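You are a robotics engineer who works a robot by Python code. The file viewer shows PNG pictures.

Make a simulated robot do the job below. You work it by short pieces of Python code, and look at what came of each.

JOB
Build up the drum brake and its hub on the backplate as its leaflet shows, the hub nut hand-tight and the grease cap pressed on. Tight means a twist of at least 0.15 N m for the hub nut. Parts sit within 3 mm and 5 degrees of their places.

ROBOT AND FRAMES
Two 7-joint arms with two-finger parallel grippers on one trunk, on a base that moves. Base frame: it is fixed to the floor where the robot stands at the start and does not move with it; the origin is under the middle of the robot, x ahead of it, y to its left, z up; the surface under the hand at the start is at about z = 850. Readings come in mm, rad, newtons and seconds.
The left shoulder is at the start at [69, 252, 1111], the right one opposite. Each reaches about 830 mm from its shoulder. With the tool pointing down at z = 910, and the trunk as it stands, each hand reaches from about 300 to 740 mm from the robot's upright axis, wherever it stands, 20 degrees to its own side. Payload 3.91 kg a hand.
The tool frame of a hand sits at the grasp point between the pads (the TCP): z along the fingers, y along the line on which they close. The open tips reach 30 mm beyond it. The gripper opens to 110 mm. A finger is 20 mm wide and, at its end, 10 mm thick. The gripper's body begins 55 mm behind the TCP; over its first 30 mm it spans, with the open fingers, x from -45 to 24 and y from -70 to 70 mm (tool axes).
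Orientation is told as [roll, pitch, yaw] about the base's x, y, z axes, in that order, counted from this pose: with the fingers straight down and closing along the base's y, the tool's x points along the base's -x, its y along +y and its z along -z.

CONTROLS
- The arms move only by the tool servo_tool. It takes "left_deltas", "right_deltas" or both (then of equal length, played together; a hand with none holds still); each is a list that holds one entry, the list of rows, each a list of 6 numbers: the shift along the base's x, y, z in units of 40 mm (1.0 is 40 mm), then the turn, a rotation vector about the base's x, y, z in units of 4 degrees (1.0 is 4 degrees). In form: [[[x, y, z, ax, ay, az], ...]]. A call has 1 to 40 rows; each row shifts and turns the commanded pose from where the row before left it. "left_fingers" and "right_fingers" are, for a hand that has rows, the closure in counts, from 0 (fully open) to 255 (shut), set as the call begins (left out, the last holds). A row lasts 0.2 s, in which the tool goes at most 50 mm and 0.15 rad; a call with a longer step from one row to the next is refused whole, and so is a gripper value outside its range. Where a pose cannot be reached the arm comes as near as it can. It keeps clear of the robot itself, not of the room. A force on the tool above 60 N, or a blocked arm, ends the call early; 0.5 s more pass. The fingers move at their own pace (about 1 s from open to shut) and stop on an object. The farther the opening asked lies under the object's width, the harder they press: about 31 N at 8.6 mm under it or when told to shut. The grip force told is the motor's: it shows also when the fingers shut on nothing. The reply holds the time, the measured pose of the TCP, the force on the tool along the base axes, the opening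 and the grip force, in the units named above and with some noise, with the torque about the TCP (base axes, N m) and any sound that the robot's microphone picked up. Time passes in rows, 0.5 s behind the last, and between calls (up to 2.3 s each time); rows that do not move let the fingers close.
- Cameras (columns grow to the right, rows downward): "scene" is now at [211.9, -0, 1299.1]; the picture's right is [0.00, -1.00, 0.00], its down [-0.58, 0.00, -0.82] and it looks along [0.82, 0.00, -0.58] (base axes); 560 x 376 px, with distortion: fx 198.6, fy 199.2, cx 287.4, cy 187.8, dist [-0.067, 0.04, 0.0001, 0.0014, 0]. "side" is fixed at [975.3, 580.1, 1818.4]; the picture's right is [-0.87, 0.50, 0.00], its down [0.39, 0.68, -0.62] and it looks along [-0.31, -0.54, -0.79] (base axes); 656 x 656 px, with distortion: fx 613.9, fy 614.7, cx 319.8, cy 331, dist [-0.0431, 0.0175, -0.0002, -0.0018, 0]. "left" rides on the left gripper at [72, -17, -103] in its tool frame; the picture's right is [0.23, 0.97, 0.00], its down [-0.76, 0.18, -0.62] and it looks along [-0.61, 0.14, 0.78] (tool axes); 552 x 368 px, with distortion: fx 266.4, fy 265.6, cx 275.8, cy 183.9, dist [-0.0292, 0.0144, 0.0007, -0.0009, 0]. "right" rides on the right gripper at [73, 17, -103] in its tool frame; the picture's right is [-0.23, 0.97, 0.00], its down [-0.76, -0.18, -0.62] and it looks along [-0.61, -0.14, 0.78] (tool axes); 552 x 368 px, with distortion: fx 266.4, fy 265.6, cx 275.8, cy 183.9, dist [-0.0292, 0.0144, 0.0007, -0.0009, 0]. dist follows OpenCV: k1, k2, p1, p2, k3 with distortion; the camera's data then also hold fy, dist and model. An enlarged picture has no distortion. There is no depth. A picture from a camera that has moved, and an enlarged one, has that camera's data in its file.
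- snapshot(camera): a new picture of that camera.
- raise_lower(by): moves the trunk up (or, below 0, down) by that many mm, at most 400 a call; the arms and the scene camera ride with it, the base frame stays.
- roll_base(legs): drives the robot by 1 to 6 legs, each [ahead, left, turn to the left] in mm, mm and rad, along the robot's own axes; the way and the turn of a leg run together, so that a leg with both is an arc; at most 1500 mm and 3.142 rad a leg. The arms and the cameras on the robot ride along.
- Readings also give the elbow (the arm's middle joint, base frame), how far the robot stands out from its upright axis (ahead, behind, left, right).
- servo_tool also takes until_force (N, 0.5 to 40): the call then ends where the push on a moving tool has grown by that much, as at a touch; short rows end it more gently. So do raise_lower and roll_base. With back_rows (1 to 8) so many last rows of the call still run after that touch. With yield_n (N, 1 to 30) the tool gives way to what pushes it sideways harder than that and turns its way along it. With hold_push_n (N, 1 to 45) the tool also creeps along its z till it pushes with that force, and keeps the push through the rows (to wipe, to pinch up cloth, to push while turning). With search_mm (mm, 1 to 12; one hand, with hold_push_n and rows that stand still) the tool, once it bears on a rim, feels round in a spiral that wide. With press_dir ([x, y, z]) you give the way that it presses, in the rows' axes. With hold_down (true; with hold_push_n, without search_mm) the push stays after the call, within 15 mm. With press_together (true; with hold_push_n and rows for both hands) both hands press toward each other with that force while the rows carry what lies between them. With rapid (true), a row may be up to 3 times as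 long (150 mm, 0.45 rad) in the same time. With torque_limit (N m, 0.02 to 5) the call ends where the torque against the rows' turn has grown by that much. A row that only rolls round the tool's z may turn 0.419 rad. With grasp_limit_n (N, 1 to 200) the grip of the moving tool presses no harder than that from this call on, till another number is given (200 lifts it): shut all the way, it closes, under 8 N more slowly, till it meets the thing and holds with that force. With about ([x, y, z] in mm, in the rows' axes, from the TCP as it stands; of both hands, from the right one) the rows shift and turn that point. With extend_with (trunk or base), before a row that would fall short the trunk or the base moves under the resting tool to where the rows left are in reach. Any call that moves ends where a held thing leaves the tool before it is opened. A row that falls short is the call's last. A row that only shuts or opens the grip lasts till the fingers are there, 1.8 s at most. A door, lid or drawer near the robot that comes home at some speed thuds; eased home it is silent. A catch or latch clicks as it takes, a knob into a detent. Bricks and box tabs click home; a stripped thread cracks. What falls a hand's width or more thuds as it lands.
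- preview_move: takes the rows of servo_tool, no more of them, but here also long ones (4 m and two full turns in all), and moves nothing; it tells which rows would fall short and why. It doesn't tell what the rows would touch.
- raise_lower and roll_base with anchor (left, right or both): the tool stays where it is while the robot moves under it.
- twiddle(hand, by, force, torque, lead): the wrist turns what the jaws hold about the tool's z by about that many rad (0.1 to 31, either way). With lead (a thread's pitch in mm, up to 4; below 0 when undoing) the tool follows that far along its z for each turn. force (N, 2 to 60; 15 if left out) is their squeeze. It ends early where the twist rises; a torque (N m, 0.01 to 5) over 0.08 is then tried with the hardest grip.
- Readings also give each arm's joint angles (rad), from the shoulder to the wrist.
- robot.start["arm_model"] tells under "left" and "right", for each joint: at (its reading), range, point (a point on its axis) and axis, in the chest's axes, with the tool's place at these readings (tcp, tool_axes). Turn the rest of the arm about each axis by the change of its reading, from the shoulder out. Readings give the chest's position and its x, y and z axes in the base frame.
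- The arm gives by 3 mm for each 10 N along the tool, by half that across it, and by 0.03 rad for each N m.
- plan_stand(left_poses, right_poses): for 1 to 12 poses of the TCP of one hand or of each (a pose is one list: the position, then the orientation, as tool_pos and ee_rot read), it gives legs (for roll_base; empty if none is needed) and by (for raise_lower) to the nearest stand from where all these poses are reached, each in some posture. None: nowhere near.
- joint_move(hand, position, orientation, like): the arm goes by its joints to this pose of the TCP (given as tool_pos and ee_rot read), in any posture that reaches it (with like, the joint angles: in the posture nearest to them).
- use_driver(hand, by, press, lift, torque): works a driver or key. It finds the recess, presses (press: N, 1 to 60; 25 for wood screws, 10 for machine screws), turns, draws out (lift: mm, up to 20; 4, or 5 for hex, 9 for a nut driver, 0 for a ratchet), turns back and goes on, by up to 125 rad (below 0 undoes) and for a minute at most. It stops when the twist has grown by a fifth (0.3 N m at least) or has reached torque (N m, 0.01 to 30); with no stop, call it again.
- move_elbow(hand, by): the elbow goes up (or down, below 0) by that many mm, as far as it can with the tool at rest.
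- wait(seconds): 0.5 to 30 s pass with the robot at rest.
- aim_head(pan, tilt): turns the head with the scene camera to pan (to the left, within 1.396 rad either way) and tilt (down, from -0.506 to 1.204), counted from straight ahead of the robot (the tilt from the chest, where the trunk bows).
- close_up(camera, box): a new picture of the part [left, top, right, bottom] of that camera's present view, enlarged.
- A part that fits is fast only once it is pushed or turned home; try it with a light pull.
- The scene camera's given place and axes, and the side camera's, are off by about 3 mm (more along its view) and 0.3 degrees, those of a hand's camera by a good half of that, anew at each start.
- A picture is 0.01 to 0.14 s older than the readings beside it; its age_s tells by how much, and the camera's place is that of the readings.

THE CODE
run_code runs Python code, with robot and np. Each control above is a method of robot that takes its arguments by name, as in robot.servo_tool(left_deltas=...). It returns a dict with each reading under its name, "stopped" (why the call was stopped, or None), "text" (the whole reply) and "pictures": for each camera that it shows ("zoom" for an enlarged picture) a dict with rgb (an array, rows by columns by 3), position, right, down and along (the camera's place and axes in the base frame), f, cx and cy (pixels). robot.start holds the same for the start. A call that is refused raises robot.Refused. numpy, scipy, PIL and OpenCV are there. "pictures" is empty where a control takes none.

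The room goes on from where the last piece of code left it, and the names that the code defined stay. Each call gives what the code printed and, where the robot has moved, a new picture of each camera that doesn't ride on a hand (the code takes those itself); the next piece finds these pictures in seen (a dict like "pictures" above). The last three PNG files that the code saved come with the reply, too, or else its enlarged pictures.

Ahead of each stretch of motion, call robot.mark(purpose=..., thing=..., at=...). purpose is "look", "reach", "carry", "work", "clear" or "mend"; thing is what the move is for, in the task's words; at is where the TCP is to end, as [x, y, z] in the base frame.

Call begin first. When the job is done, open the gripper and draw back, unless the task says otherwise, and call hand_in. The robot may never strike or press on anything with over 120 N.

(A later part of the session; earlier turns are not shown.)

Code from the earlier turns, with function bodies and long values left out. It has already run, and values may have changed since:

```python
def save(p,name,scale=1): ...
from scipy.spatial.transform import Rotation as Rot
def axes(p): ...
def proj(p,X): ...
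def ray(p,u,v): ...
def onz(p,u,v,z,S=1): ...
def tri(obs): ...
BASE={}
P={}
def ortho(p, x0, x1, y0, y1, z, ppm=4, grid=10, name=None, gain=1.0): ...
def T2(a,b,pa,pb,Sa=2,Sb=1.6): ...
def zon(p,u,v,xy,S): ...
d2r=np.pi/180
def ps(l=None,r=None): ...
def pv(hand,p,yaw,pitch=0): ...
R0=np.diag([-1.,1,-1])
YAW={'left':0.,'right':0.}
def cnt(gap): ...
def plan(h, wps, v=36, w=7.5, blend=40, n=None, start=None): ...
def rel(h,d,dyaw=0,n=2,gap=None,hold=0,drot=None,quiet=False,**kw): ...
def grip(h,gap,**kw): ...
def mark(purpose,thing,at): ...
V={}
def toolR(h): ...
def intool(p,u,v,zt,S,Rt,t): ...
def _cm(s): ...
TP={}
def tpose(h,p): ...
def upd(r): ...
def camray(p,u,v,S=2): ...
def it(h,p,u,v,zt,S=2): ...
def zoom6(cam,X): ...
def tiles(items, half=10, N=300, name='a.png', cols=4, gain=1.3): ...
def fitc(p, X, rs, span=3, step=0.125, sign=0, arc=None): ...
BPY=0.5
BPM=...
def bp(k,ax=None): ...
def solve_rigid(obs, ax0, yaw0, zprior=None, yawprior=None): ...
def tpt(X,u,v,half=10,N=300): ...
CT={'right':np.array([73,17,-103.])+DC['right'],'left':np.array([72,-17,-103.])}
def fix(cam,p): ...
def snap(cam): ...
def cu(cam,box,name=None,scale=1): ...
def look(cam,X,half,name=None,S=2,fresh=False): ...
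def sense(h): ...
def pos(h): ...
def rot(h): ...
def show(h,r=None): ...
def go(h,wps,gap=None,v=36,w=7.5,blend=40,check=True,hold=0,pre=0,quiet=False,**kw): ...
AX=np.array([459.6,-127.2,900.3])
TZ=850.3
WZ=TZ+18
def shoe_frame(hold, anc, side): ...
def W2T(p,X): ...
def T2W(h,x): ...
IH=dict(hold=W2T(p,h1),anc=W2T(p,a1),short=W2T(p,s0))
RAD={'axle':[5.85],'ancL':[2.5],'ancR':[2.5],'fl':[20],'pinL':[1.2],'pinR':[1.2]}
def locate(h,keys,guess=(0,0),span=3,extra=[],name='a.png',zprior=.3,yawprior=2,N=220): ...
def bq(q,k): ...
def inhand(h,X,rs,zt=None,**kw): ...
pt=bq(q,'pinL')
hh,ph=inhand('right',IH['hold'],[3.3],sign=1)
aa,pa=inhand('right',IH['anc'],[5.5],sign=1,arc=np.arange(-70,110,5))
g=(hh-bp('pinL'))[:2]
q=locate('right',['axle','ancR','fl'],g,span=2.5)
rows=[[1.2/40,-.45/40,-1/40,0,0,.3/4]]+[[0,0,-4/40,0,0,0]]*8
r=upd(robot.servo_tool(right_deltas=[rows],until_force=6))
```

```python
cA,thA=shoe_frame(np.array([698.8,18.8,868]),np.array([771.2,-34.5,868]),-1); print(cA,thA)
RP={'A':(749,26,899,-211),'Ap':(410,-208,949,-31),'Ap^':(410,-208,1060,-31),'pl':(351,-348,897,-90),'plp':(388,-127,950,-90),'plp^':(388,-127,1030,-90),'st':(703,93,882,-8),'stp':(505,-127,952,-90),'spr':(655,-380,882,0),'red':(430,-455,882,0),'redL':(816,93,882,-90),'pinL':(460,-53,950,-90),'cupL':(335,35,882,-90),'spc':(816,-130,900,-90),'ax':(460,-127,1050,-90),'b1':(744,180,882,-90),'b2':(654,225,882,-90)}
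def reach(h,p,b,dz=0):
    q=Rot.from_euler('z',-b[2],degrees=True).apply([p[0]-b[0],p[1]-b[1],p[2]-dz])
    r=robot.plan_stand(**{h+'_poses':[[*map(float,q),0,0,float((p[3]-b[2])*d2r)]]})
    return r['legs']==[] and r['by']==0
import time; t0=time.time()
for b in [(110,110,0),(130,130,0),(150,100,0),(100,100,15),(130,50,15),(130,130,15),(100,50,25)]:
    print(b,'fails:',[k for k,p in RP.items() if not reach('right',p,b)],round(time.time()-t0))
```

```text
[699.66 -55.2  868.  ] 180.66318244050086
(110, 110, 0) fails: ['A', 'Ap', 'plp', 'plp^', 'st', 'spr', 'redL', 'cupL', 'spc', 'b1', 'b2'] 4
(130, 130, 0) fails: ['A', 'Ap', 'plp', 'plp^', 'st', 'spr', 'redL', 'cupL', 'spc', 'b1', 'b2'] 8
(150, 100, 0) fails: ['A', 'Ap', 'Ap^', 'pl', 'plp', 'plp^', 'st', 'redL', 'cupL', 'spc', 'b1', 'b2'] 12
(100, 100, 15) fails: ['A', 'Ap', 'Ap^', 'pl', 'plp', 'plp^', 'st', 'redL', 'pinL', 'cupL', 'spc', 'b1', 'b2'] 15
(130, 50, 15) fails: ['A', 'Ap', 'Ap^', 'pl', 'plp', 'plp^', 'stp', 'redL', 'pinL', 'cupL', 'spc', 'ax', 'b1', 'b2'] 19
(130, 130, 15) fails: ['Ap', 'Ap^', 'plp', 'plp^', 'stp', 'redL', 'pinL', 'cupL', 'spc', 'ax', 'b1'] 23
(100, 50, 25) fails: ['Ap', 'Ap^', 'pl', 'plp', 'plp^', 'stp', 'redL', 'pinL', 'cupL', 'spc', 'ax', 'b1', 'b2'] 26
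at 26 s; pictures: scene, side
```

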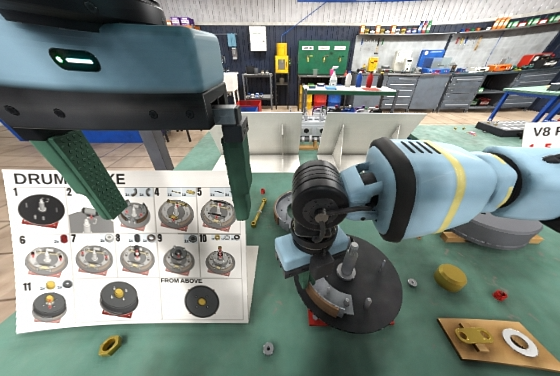

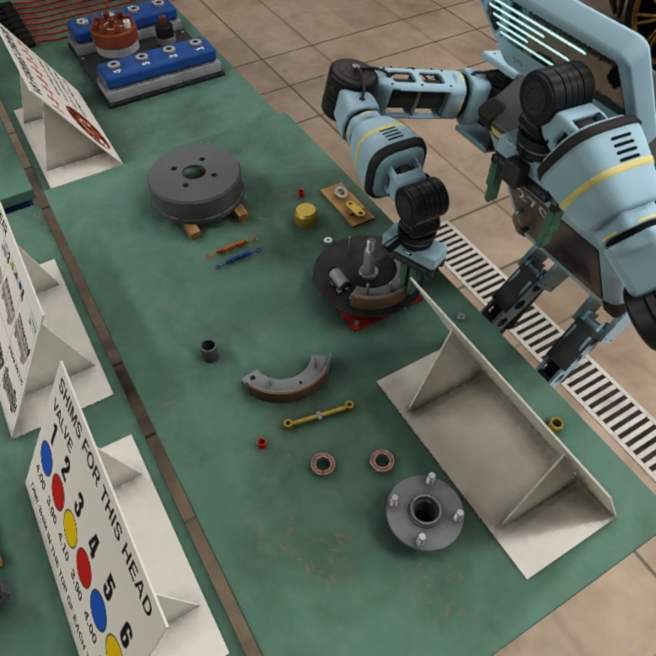

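```python
def pvw(h,wps):
    p=np.r_[pos(h),YAW[h]]; rows=[]
    for w in wps:
        w=np.array(w,float); n=max(1,int(np.ceil(abs(w[3]-p[3])/80))); d=(w-p)/n
        rows+=[[float(d[0]/40),float(d[1]/40),float(d[2]/40),0.,0.,float(d[3]/4)]]*n; p=w
    return robot.preview_move(**{h+'_deltas':[rows]})['text']
def code(t):
    if 'every row' in t: return ' .'
    for k,c in [('stretched','S'),("robot's body",'B'),('other arm','O'),('joint','J'),('itself','I')]:
        if k in t: return ' '+c
    return ' ?'
t0=time.time()
ys=[50,0,-50,-100,-150,-200,-300,-400,-500,-600]
print('     ',ys)
for x in [700,660,620,580,320,280,240,200]:
    z=890 if x>500 else 950
    print(x,''.join(code(pvw('right',[(450,-200,1000,-90),(x,y,z,-90)])) for y in ys),round(time.time()-t0))
```

```text
[50, 0, -50, -100, -150, -200, -300, -400, -500, -600]
700  S S S S . . . S S S 3
660  S S . . . . . . . S 6
620  . . . . . . . . . S 7
580  . . . . . . . . . . 8
320  O . . . . . . . . . 9
280  . . . . J J J . . . 11
240  . . . J J J J J . . 13
200  B B J J J J J J . . 17
at 26 s; pictures: scene, side
```

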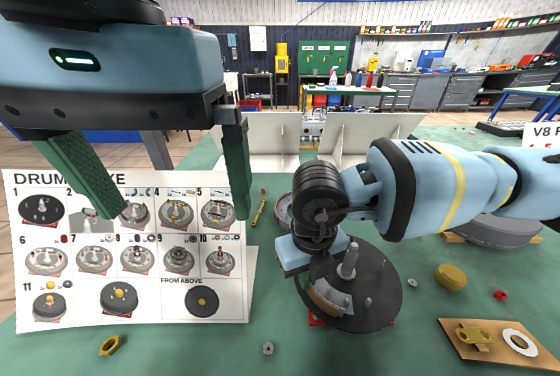

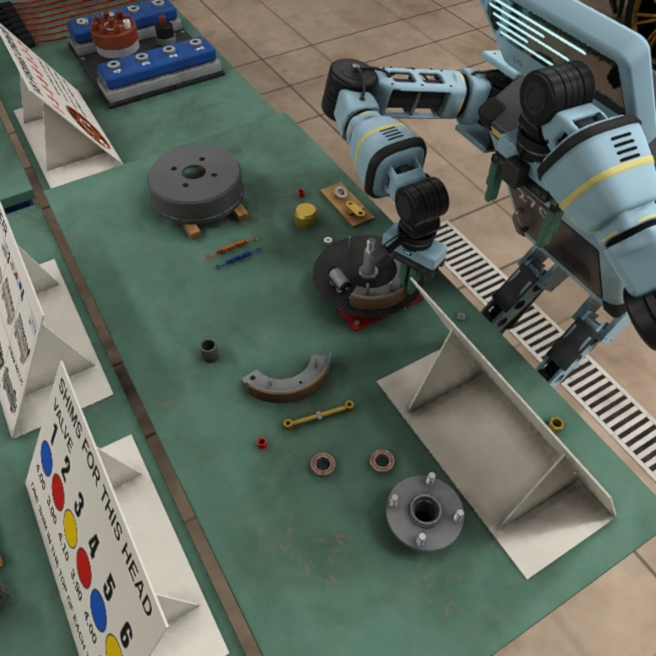

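```python
mark('clear','left brake shoe',(425,-38,1010))
r=grip('right',22,quiet=True)
gA=cA+Rot.from_euler('z',thA-122,degrees=True).apply([94.9,0,0]); print(gA)
mark('reach','right brake shoe',(gA[0],gA[1],899))
r=go('right',[(425,-38,1035,-160),(560,-100,1035,-190),(gA[0]-85,gA[1]-190,965,-211.3)],blend=45)
V['s9']=look('side',(440,-100,925),110,'a.png',1.3)
r=upd(robot.roll_base(legs=[[85,190,0]])); print(r['text'][:1500]); show('right',r)
save(BASE['right'],'b.png',1.5)
```

```text
[749.01  25.86 868.  ]
right pos [ 666.25 -163.82  964.58] (cam-read [0.51 0.35 0.36] ) rp [ 0.19 -0.53] yaw -211.22 F [0.3, -0.7, -1.0] T [0.01, -0.01, 0.01] gap 21.9 grip 0.0 elbow [396.8, -306.9, 1154.7] q7 1.13
clock: 31.7
left_tool_pos: [436.1, 288.4, 1201.8]
left_ee_rot: [-0.002, -0.001, 0.001]
left_contact_force: [-0.5, 0.6, -1.0]
left_wrist_torque: [0.0, 0.02, -0.04]
left_finger_gap: 110.2
left_gripper_force: 0.1
left_joint angles: [2.471, 0.459, -1.119, 1.894, -0.976, 2.0, -1.487]
left_elbow: [434.4, 560.4, 1246.9]
right_tool_pos: [750.1, 22.0, 965.4]
right_ee_rot: [0.003, -0.007, 2.599]
right_contact_force: [0.3, -0.2, -0.5]
right_wrist_torque: [-0.01, 0.03, 0.0]
right_finger_gap: 21.9
right_gripper_force: 0.0
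right_joint angles: [2.208, 0.258, -1.745, 0.857, -1.374, 1.56, 1.127]
right_elbow: [479.5, -118.8, 1154.9]
trunk travel left (down, up): [-379.0, 135.0]
robot x, y, heading: [82.3, 184.9, -0.004]
stands out: [745.0, 298.0, 446.0, 382.0]
chest position: [136.1, 186.5, 1124.5]
chest axes: [[0.8778, 0.0002, -0.4791], [0.0001, 1.0, 0.0006], [0.4791, -0.0005, 0.8778]]
head pan, tilt: [0.0, 0.614]
right pos [750.44  23.2  965.12] (cam-read [ 0.68  2.39 -0.56] ) rp [ 0.17 -0.47] yaw -211.14 F [0.3, -0.2, -0.5] T [-0.01, 0.03, 0.0] gap 21.9 grip 0.0 elbow [479.5, -118.8, 1154.9] q7 1.13
at 32 s; pictures: scene, side, a.png, b.png
```

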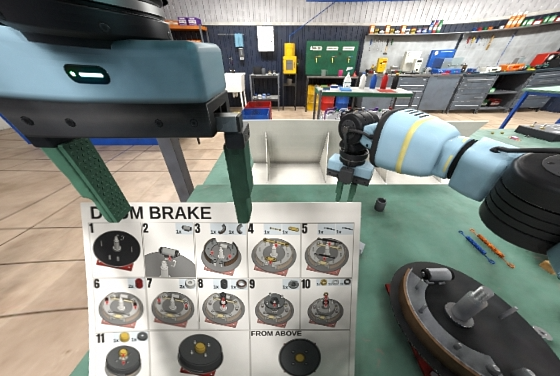

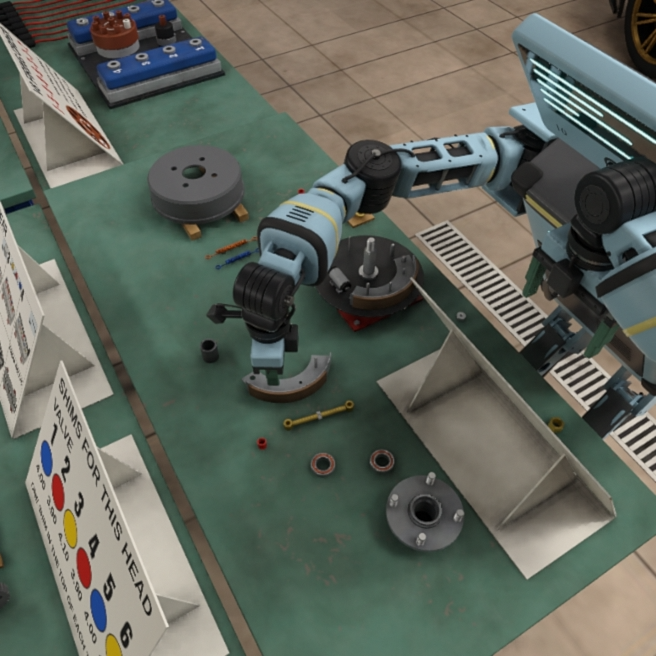

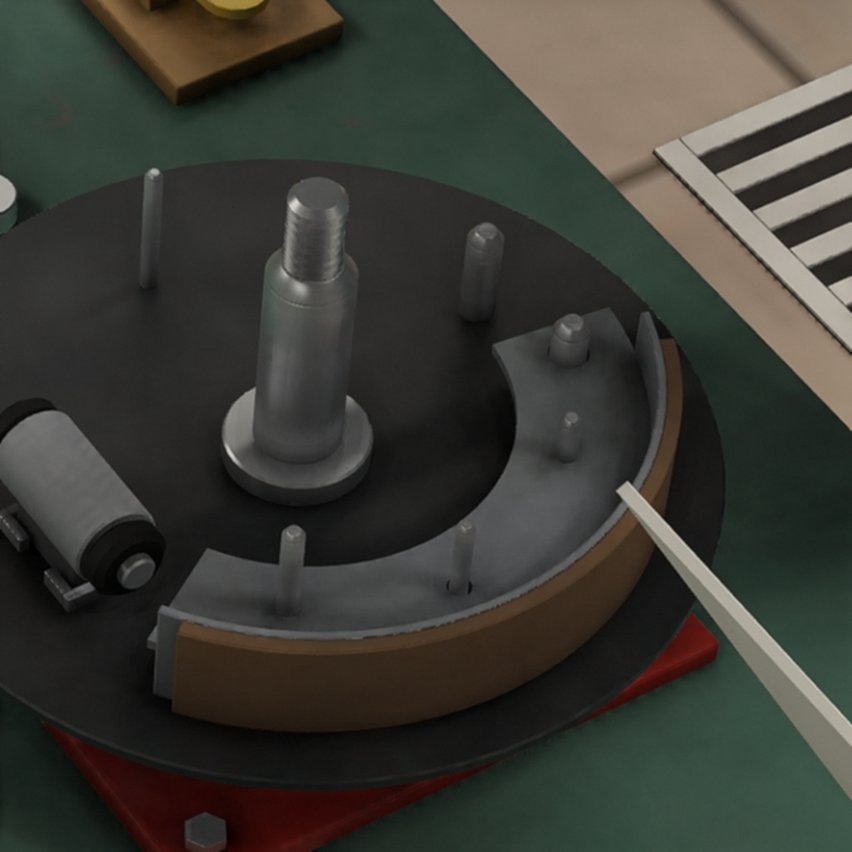

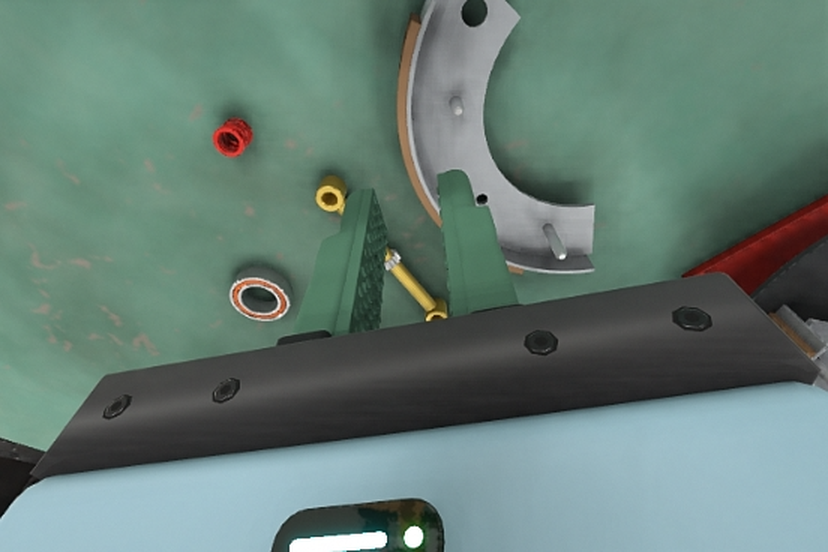

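```python
cu('scene',[245,218,358,276],'b.png',1.6)
p=BASE['right']; F={}
for k,uv,z,r_ in [('hold',(482,199),WZ,3.3),('anc',(474,12),WZ,5.5),('short',(457,108),WZ+15,1.3),('long',(562,256),WZ+29.5,1.3)]:
    X=onz(p,*uv,z,1.5); zz=zoom6('right',X); F[k]=(zz,fitc(zz,X,[r_],span=1.5,step=.1)[0],r_)
tiles([(k,v[0],v[1],[v[2]]) for k,v in F.items()],name='a.png',half=8,N=240)
c,th=shoe_frame(F['hold'][1],F['anc'][1],-1); print(c,th,np.linalg.norm(F['hold'][1]-F['anc'][1]))
for k in F: print(k,F[k][1],Rot.from_euler('z',-th,degrees=True).apply(F[k][1]-c))
g=c+Rot.from_euler('z',th-122,degrees=True).apply([94.9,0,0]); print('grip',g,'yaw',th-122-270,TP['right'][1],g-TP['right'][1])
```

```text
[700.14 -54.49 868.3 ] 180.64803404502553 89.05309052163352
hold [699.3  19.5 868.3] [ -0. -74.   0.]
anc [771.   -33.31 868.3 ] [-71.1  -20.38   0.  ]
short [749.21  -4.48 883.3 ] [-49.63 -49.46  15.  ]
long [657.81   3.33 897.8 ] [ 41.67 -58.3   29.5 ]
grip [749.52  26.55 868.3 ] yaw -211.35196595497447 [750.78  24.39 964.84] [ -1.26   2.16 -96.54]
at 32 s; pictures: b.png, a.png
```

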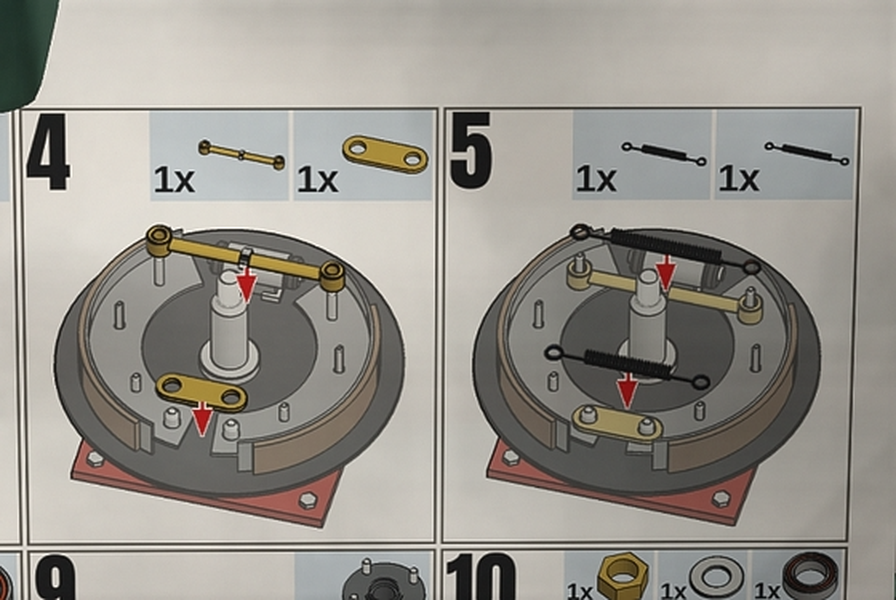

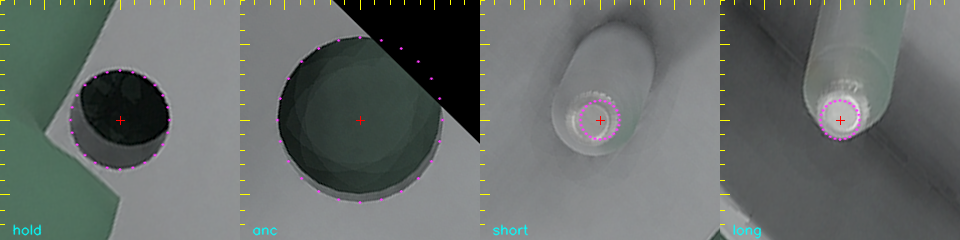

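```python
p0=pos('right')
r=go('right',[(p0[0]-1.3,p0[1]+2.2,898.6,-211.35)],v=22)
r=grip('right',0)
p=V['A1']=look('right',(730,-10,868),75,'b.png',1.5)
zw=TP['right'][1][2]-31.3; G={}
for k,dz in [('hold',0),('anc',0),('short',15)]:
    X=np.r_[F[k][1][:2],zw+dz]; zz=zoom6('right',X); G[k]=(zz,fitc(zz,X,[F[k][2]],span=3,step=.1)[0],F[k][2])
tiles([(k,v[0],v[1],[v[2]]) for k,v in G.items()],name='a.png',half=8,N=240)
IH={k:W2T(v[0],v[1]) for k,v in G.items()}; print(IH,np.linalg.norm(IH['hold']-IH['anc']))
```

```text
right pos [748.93  26.99 897.24] (cam-read [-2.55  1.78 -0.13] ) rp [-0.1  -0.02] yaw -211.12 F [-0.6, 0.1, 0.5] T [-0.01, -0.02, 0.0] gap 21.9 grip 0.1 elbow [484.2, -122.2, 1122.0] q7 1.15
right pos [748.95  27.07 897.24] (cam-read [-2.49  1.74 -0.13] ) rp [-0.09 -0.03] yaw -211.22 F [-0.5, -0.3, -0.1] T [-0.05, 0.02, -0.07] gap 6.4 grip 31.3 elbow [484.2, -122.2, 1122.0] q7 1.15
   {'right_mean force': [-0.09, 0.24, 0.0]}
{'hold': array([-39.45,  32.91,  31.3 ]), 'anc': array([50.42, 38.85, 31.12]), 'short': array([15.97, 25.59, 16.21])} 90.05938239003304
at 34 s; pictures: scene, side, b.png, a.png
```

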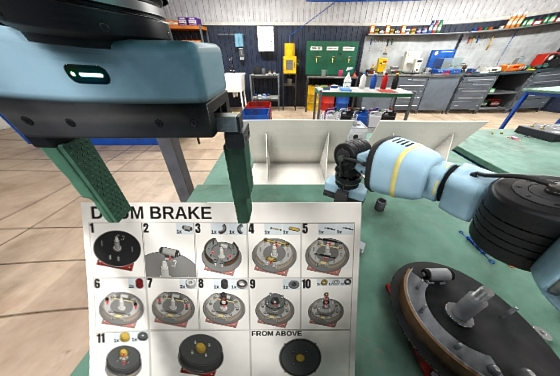

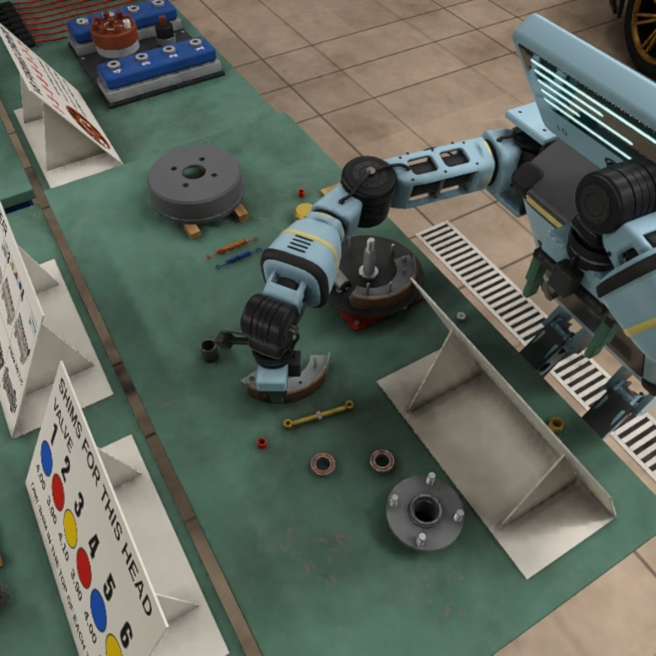

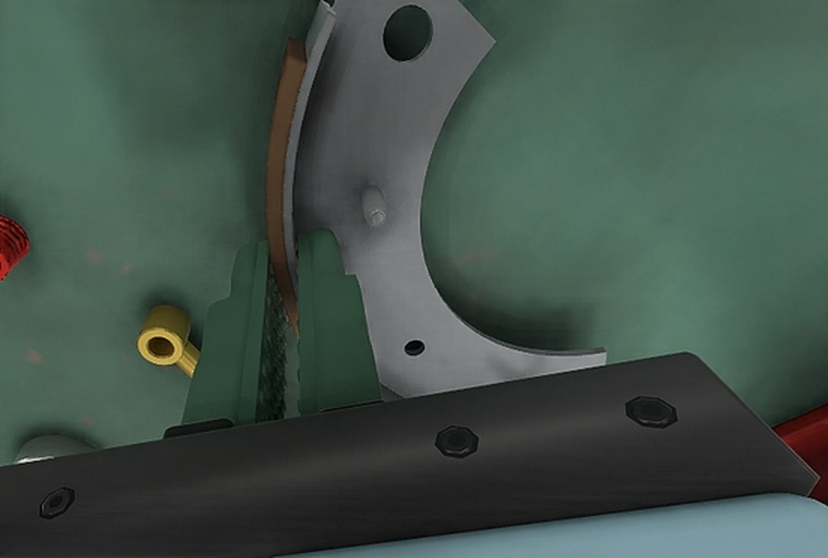

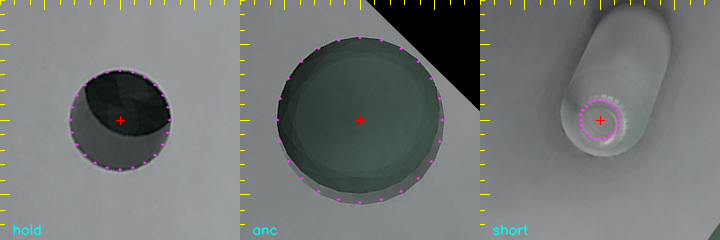

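```python
BPM['ancL']=(-71.3,20,29.7); BPM['ancR']=(-71.3,-20,29.7)
def rescale(h,X,zt): return CT[h]+(np.array(X)-CT[h])*(zt-CT[h][2])/(X[2]-CT[h][2])
IH={k:rescale('right',v,v[2]-1.05) for k,v in IH.items()}; print(np.linalg.norm(IH['hold']-IH['anc']))
def place_pose(a,b,A,B,near):
    # tool xy and yaw that bring the tool points a,b over the world points A,B
    a=(R0@a)[:2]; b=(R0@b)[:2]; A=np.array(A)[:2]; B=np.array(B)[:2]
    y=(np.arctan2(*(B-A)[::-1])-np.arctan2(*(b-a)[::-1]))/d2r; y=near+(y-near+180)%360-180
    c,s=np.cos(y*d2r),np.sin(y*d2r); return (A+B)/2-np.array([[c,-s],[s,c]])@((a+b)/2),y
xy,yw=place_pose(IH['hold'],IH['anc'],bp('pinR'),bp('ancR'),-31); print(xy,yw)
mark('carry','right brake shoe',(*xy,948))
r=go('right',[(749,27,985,-205),(620,-110,1062,-125),(*(xy+[25,-5]),1062,yw-6),(*xy,1025,yw),(*xy,980,yw)],v=30,w=7,blend=50)
save(BASE['right'],'a.png',1.5)
```

```text
89.35546887310764
[ 410.   -207.78] -32.86001760090281
right pos [ 411.14 -207.82  981.36] (cam-read [ 0.49 -1.84 -1.67] ) rp [-0.06  0.05] yaw -33.01 F [-0.3, -0.6, -3.0] T [-0.05, 0.05, 0.0] gap 6.3 grip 30.8 elbow [175.5, -396.0, 1124.7] q7 -1.80
at 41 s; pictures: scene, side, a.png
```

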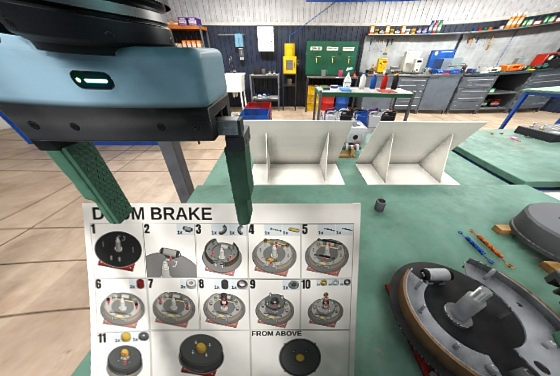

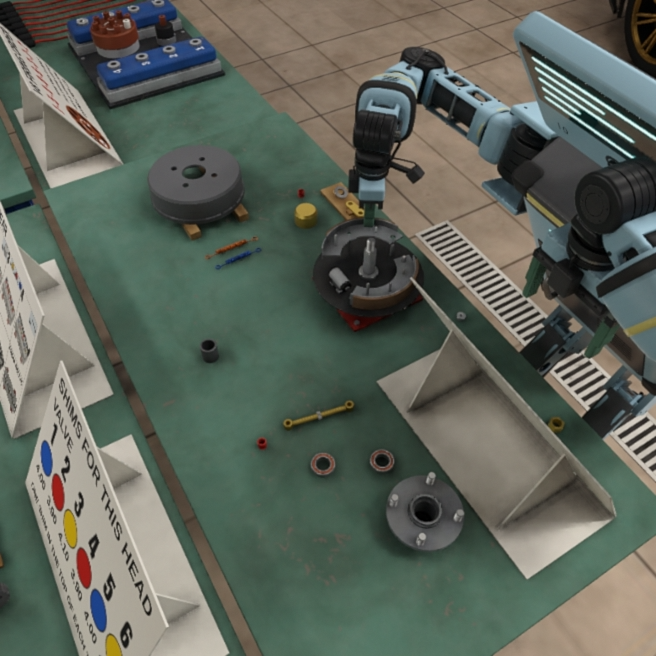

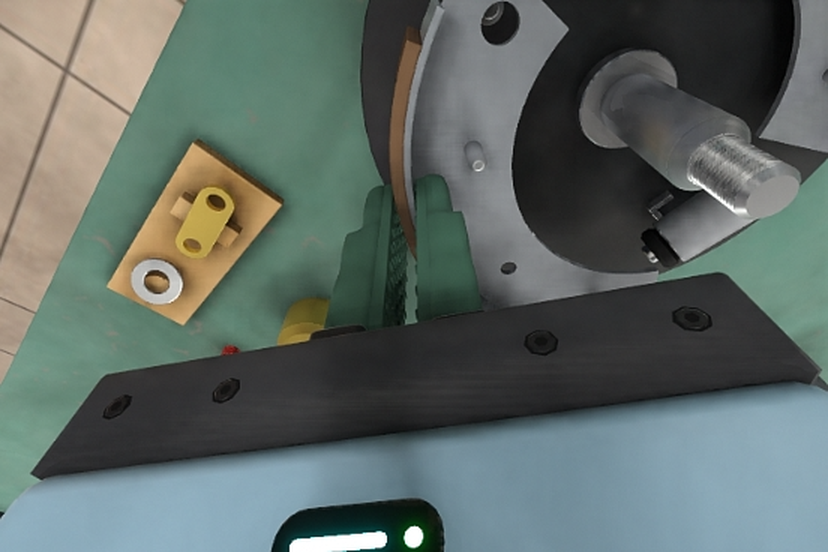

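```python
q=locate('right',['axle','ancR','fl'],(0,-1),span=3)
hh,ph=inhand('right',IH['hold'],[3.35],sign=0); aa,pa=inhand('right',IH['anc'],[5.5],sign=1); ss,ps_=inhand('right',IH['short'],[1.3])
print('slip',W2T(ph,hh)-IH['hold'],W2T(pa,aa)-IH['anc'],W2T(ps_,ss)-IH['short'])
print('hold',bq(q,'pinR')-hh,'anc',bq(q,'ancR')-aa)
xy,yw=place_pose(W2T(ph,hh),W2T(pa,aa),bq(q,'pinR'),bq(q,'ancR'),-31); Rt,t=TP['right']; y0=Rot.from_matrix(Rt@R0).as_euler('xyz',degrees=True)[2]; print(xy-t[:2],yw-y0)
tiles([('hold',ph,hh,[3.35]),('anc',pa,aa,[5.5])],name='b.png',half=8,N=220)
V['brd']=look('right',(352,-375,870),70,'c.png',1.5)
```

```text
backplate [ 460.8  -126.21  898.27    0.33] res [0.22 0.66 0.49]
slip [ 0.25  0.2  -0.  ] [ 0.14 -0.33  0.  ] [-0.17  0.11 -0.  ]
hold [ -0.29   1.8  -10.67] anc [ -0.14   2.36 -22.44]
[-0.43  2.14] -0.3454996229501077
at 41 s; pictures: a.png, b.png, c.png
```

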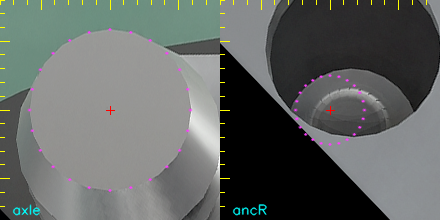

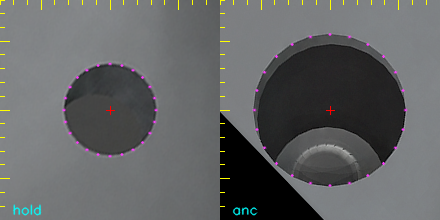

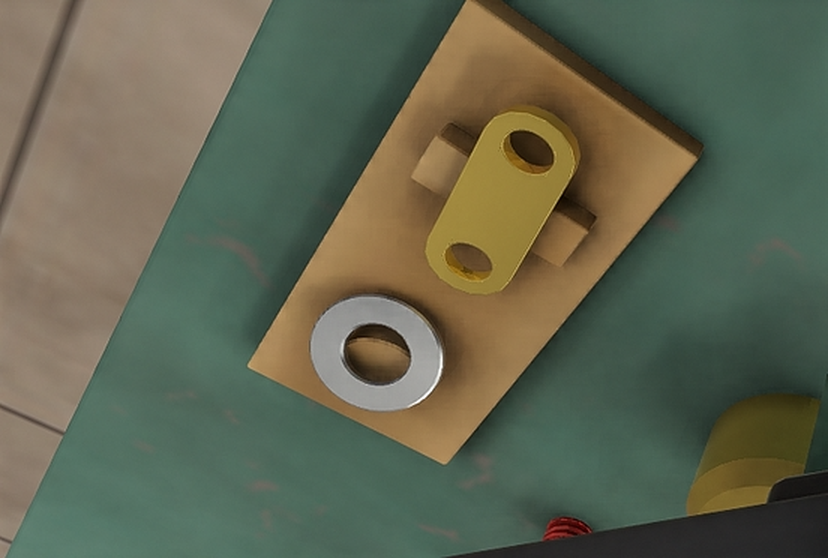

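```python
X=bp('ancR')+[0,0,-1.5]; pp=zoom6('right',X); Xs,_=fitc(pp,X,[2.6,4.7],span=3,step=.1,arc=np.arange(-60,61,5))
q=locate('right',['axle','fl'],(0,0),span=3,extra=[(pp,Xs,BPM['ancR'])],name=None)
print('hold',bq(q,'pinR')-hh,'anc',bq(q,'ancR')-aa)
xy,yw=place_pose(W2T(ph,hh),W2T(pa,aa),bq(q,'pinR'),bq(q,'ancR'),-31); print(xy-t[:2],yw-y0)
tiles([('pin',pp,Xs,[2.6,4.7]),('pin model',pp,bq(q,'ancR'),[2.6])],name='a.png',half=8,N=220)
```

```text
backplate [ 459.14 -127.    900.04    0.51] res [0.25 0.36 0.15]
hold [-1.71  1.01 -8.9 ] anc [ -1.74   1.35 -20.67]
[-1.84  1.19] -0.1650074270053139
at 41 s; pictures: a.png
```

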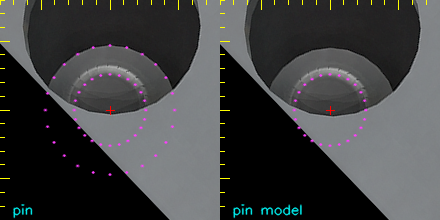

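```python
def seat(h,d,dyaw=0,dz0=2,total=30,step=4,F=6,**kw):
    n=int(np.ceil((total-dz0)/step))
    rows=[[d[0]/80,d[1]/80,-dz0/80,0,0,dyaw/8]]*2+[[0,0,-(total-dz0)/n/40,0,0,0]]*n
    rows=[[float(x) for x in r] for r in rows]; z0=pos(h)[2]
    r=upd(robot.servo_tool(**{h+'_deltas':[rows]},until_force=F,**kw)); show(h,r); print('  went down %.1f'%(z0-pos(h)[2])); return r
r=seat('right',(-1.6,1.15),-.15,total=37)
V['s10']=look('side',(460,-150,925),110,'a.png',1.3)
```

```text
right pos [ 409.16 -207.24  948.01] (cam-read [ 1.12 -0.88 -0.79] ) rp [-0.07  0.03] yaw -33.03 F [-0.4, -0.7, -2.1] T [-0.02, 0.02, 0.0] gap 6.3 grip 31.3 elbow [168.4, -397.3, 1119.5] q7 -1.80
  STOPPED: stopped in row 11 (right hand): the force on the tool changed by as much as was asked; the commanded pose now 
  went down 33.4
at 44 s; pictures: scene, side, a.png
```

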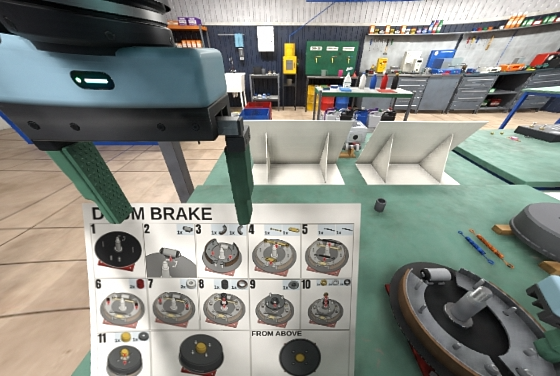

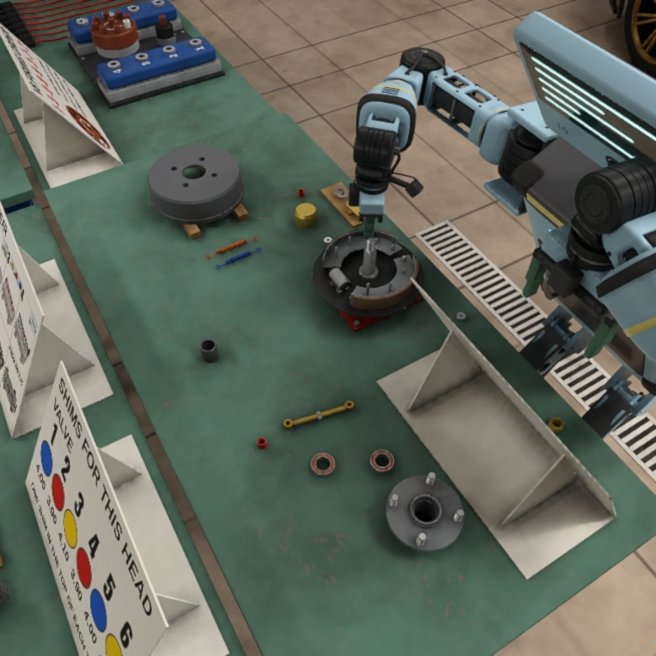

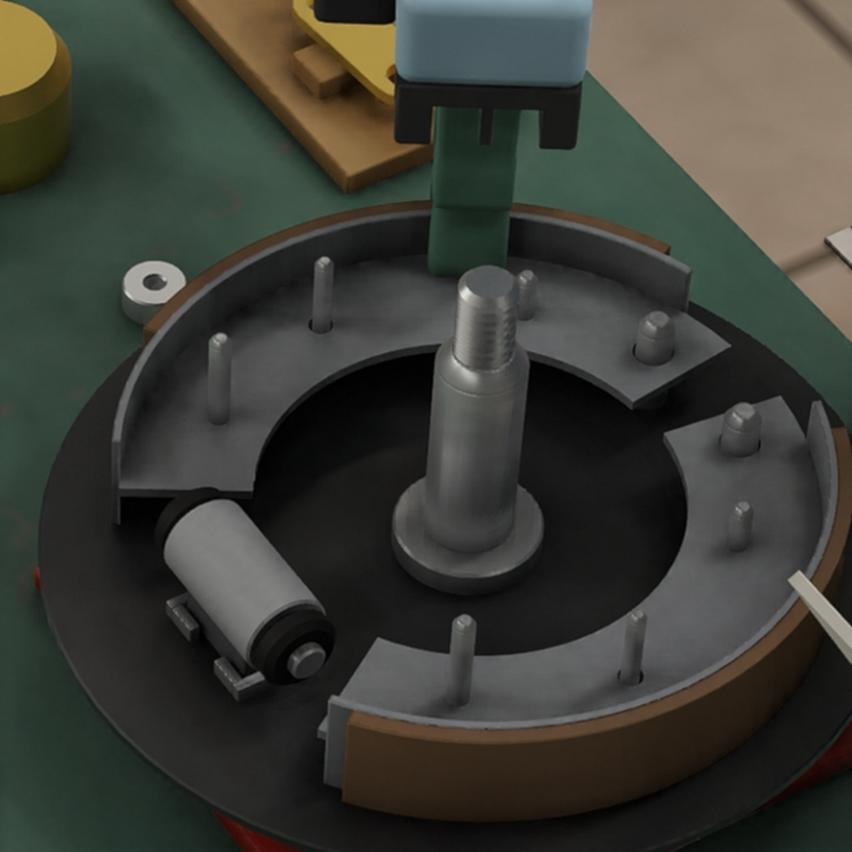

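```python
sb=cu('side',[190,160,390,290]); P['sd_mix']=sb; p=V['brd']
for k,a,b in [('hole L',(528,152),(891,461)),('hole R',(468,262),(841,412)),('washer',(377,353),(790,353)),('bar far-left top corner',(589,232),(836,462)),('board far-left top',(703,151),(855,533))]:
    print(k,*tri([(p,*a,1.5),(sb,*b,1.6)]))
print('hole dist by z',[(z,round(float(np.linalg.norm(onz(p,528,152,z,1.5)-onz(p,468,262,z,1.5))),2)) for z in (866,868,870,872,874)])
print('springs',[onz(sb,*uv,TZ+2,1.6) for uv in [(341,597),(95,691),(359,656),(148,744)]],'red',onz(sb,582,346,TZ+16,1.6),'cup',onz(sb,723,602,TZ+9,1.6),'cap',onz(sb,607,444,TZ+32,1.6))
```

```text
hole L [ 355.77 -320.88  871.65] [1.54 1.54]
hole R [ 359.09 -358.54  873.4 ] [1.28 1.28]
washer [ 353.99 -411.46  867.11] [1.36 1.36]
bar far-left top corner [ 377.08 -332.25  871.03] [2.05 2.05]
board far-left top [ 386.61 -299.87  859.69] [1.66 1.66]
hole dist by z [(866, 40.67), (868, 40.3), (870, 39.92), (872, 39.55), (874, 39.18)]
springs [array([ 597.24, -384.9 ,  852.3 ]), array([ 712.88, -384.86,  852.3 ]), array([ 606.59, -348.28,  852.3 ]), array([ 706.11, -345.1 ,  852.3 ])] red [ 433.1  -466.09  866.3 ] cup [ 458.65 -293.38  859.3 ] cap [ 464.92 -384.29  882.3 ]
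at 44 s; pictures: 463_zoom.png
```

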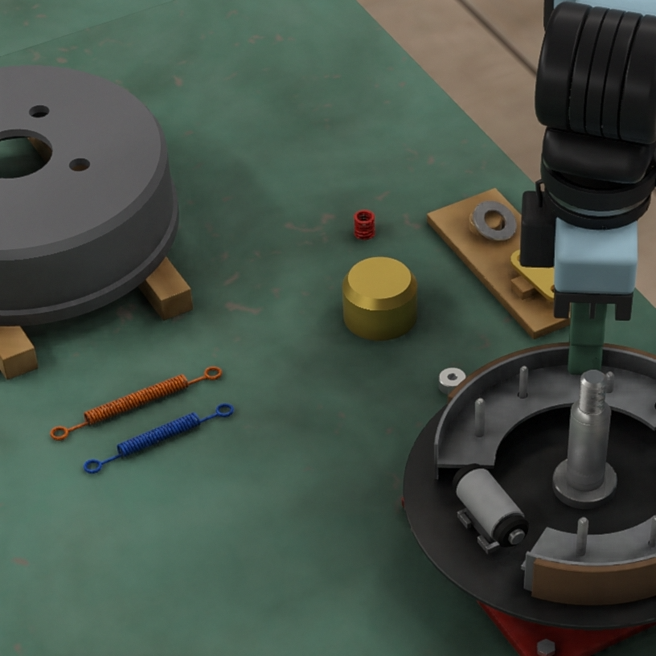

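```python
a=onz(p,528,152,869.7,1.5); b=onz(p,468,262,869.7,1.5); c=(a+b)/2; yw=np.arctan2(*(a-b)[1::-1])/d2r-180; print(a,b,c,yw)
mark('clear','right brake shoe',(409,-207,985))
r=grip('right',20,quiet=True)
mark('reach','anchor plate',(c[0],c[1],896.5))
r=go('right',[(409,-207,995,-36)],quiet=True,v=25) if 0 else None
r=go('right',[(409,-207,1000,-38),(c[0],c[1],965,yw),(c[0],c[1],918,yw)],blend=30)
V['pl0']=look('right',c,50,'a.png',1.6)
```

```text
[ 355.37 -320.49  869.7 ] [ 358.98 -360.31  869.7 ] [ 357.18 -340.4   869.7 ] -84.81677283672327
right pos [ 358.62 -339.36  917.02] (cam-read [ 0.65 -1.92 -0.56] ) rp [0.22 0.02] yaw -84.94 F [-1.1, -0.2, 0.1] T [-0.02, 0.01, 0.01] gap 19.5 grip 0.0 elbow [49.1, -381.3, 1099.3] q7 -1.43
at 47 s; pictures: scene, side, a.png
```

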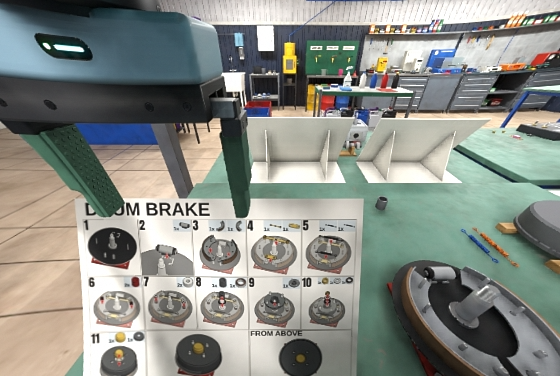

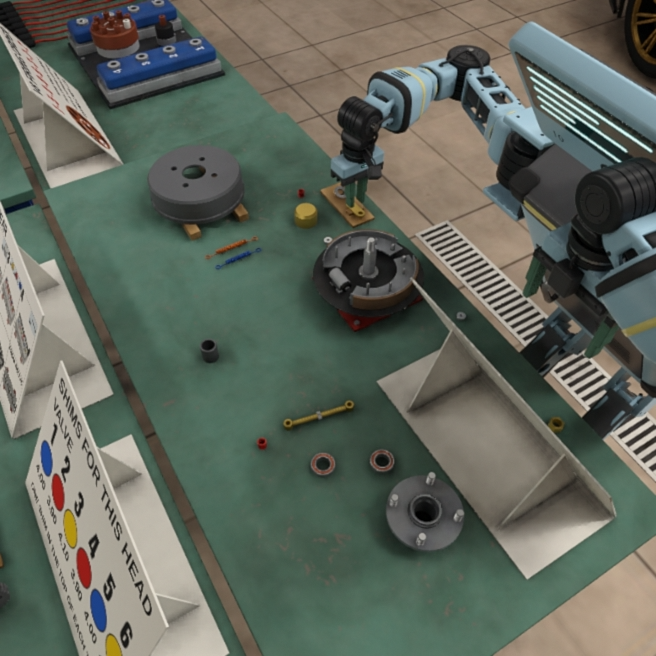

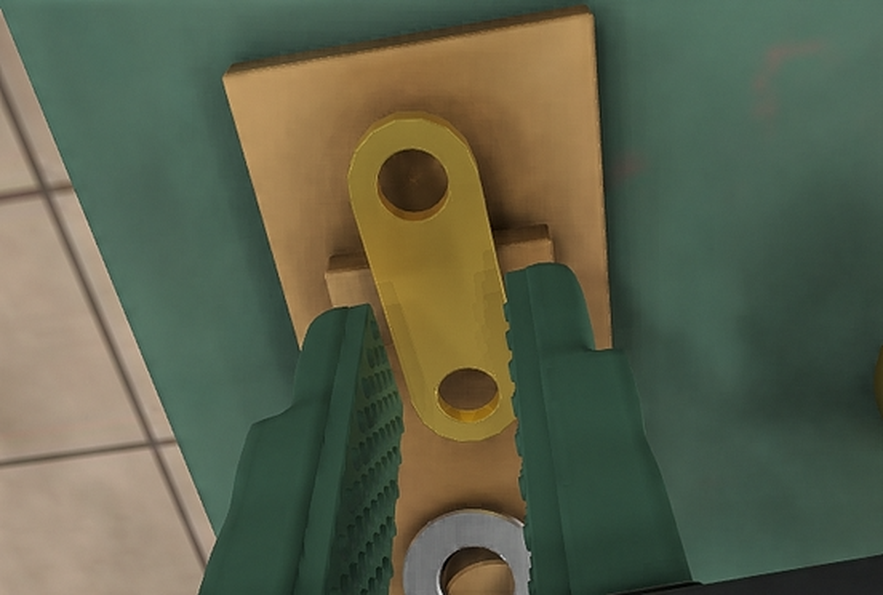

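```python
def two(p,uv1,uv2,S,z,rs,dist=None,span=1.5,name='a.png',half=8,sign=0):
    for it_ in range(3 if dist else 1):
        A=fitc(p,onz(p,*uv1,z,S),rs,span=span,step=.1,sign=sign)[0]; B=fitc(p,onz(p,*uv2,z,S),rs,span=span,step=.1,sign=sign)[0]
        d=np.linalg.norm(A-B)
        if dist and it_<2: z=p['position'][2]-(p['position'][2]-z)*dist/d
    if name: tiles([('A',p,A,rs),('B',p,B,rs)],name=name,half=half,N=220)
    print('A',A,'B',B,'dist',d); return A,B
p=V['pl0']; A,B=two(p,(413,185),(468,395),1.6,869.7,[5.5],dist=40)
c=(A+B)/2; Rt,t=TP['right']; yw=np.arctan2(*(A-B)[1::-1])/d2r-180; y0=Rot.from_matrix(Rt@R0).as_euler('xyz',degrees=True)[2]
print(c-t,yw-y0)
d=c-t
r=rel('right',[d[0],d[1],d[2]+30+3],dyaw=yw-y0,n=3,gap=32,drot=[-.2,0,0])
r=rel('right',[0,0,-9],n=6,until_force=2)
look('right',c,50,'b.png',1.5)
```

```text
A [ 355.66 -320.43  868.69] B [ 359.03 -360.39  868.69] dist 40.09966756829206
[ -1.61  -0.09 -48.05] -0.20559614540675852
right pos [ 356.09 -339.92  901.3 ] (cam-read [-0.22  0.37 -0.99] ) rp [ 0.23 -0.01] yaw -84.91 F [0.1, -0.4, -0.8] T [0.0, 0.0, -0.02] gap 31.6 grip 0.0 elbow [51.0, -383.3, 1101.7] q7 -1.43
right pos [ 357.6  -339.62  896.07] (cam-read [-0.2  -0.43 -0.66] ) rp [ 0.16 -0.01] yaw -84.92 F [0.3, 0.8, 0.7] T [0.02, -0.01, -0.03] gap 31.6 grip 0.1 elbow [49.6, -381.3, 1105.2] q7 -1.43
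  STOPPED: stopped in row 6 (right hand): the force on the tool changed by as much as was asked; the commanded pose now l
at 50 s; pictures: scene, side, a.png, b.png
```

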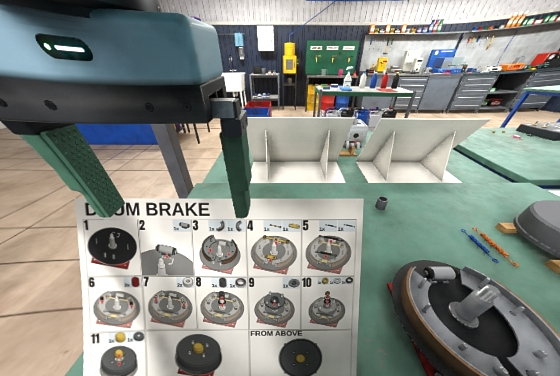

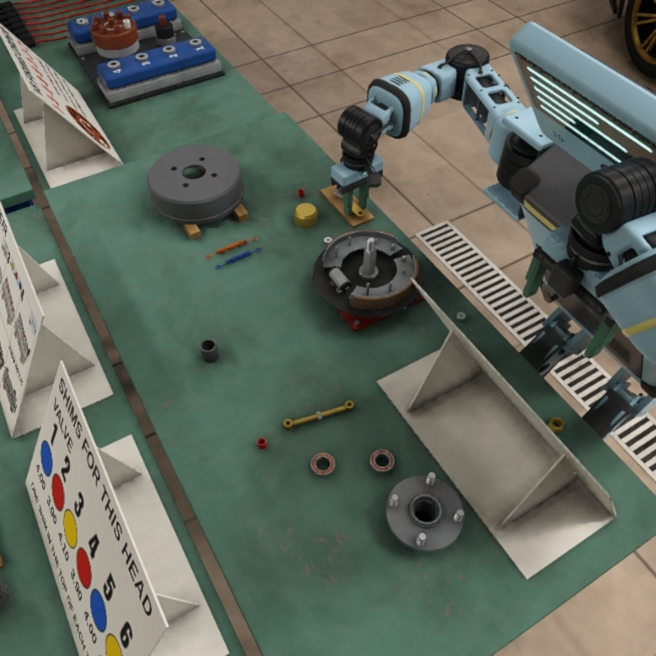

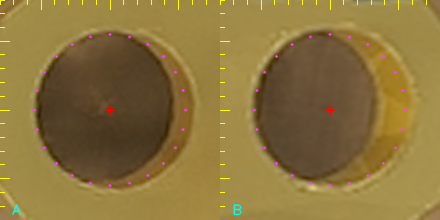

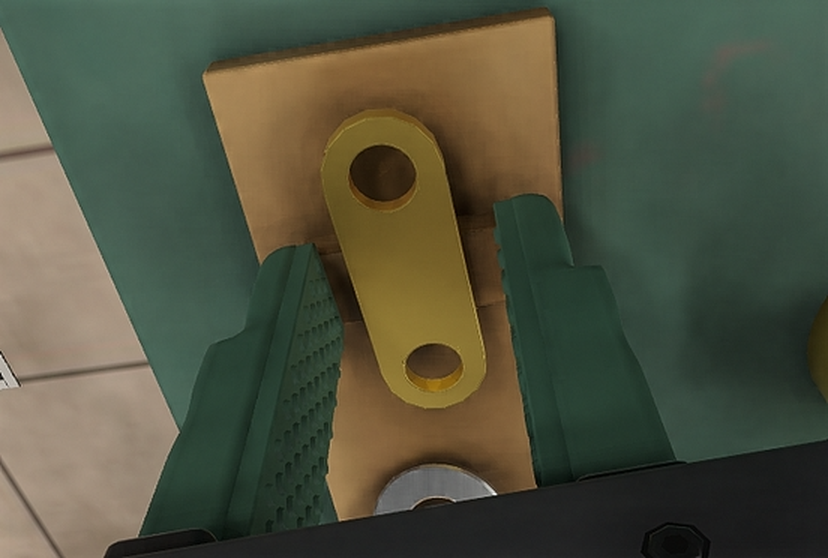

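```python
r=grip('right',0,grasp_limit_n=25)
p=look('right',c,50,'b.png',1.5)
A,B=two(p,(381,178),(433,368),1.5,TP['right'][1][2]-26.5,[5.85],dist=40,span=2.5)
IH={'A':W2T(p,A),'B':W2T(p,B)}; print(IH)
```

```text
right pos [ 356.56 -340.6   895.87] (cam-read [-0.29 -2.01  0.55] ) rp [0.17 0.03] yaw -84.92 F [0.2, 0.0, -0.1] T [0.01, -0.01, -0.01] gap 20.5 grip 24.2 elbow [50.7, -378.6, 1105.5] q7 -1.43
   {'right_mean force': [-0.04, -0.24, 0.26]}
A [ 354.73 -322.24  868.54] B [ 358.31 -362.07  868.54] dist 39.99999301926433
{'A': array([19.47, -0.02, 27.58]), 'B': array([-20.53,   0.03,  27.63])}
at 50 s; pictures: scene, side, b.png, a.png
```

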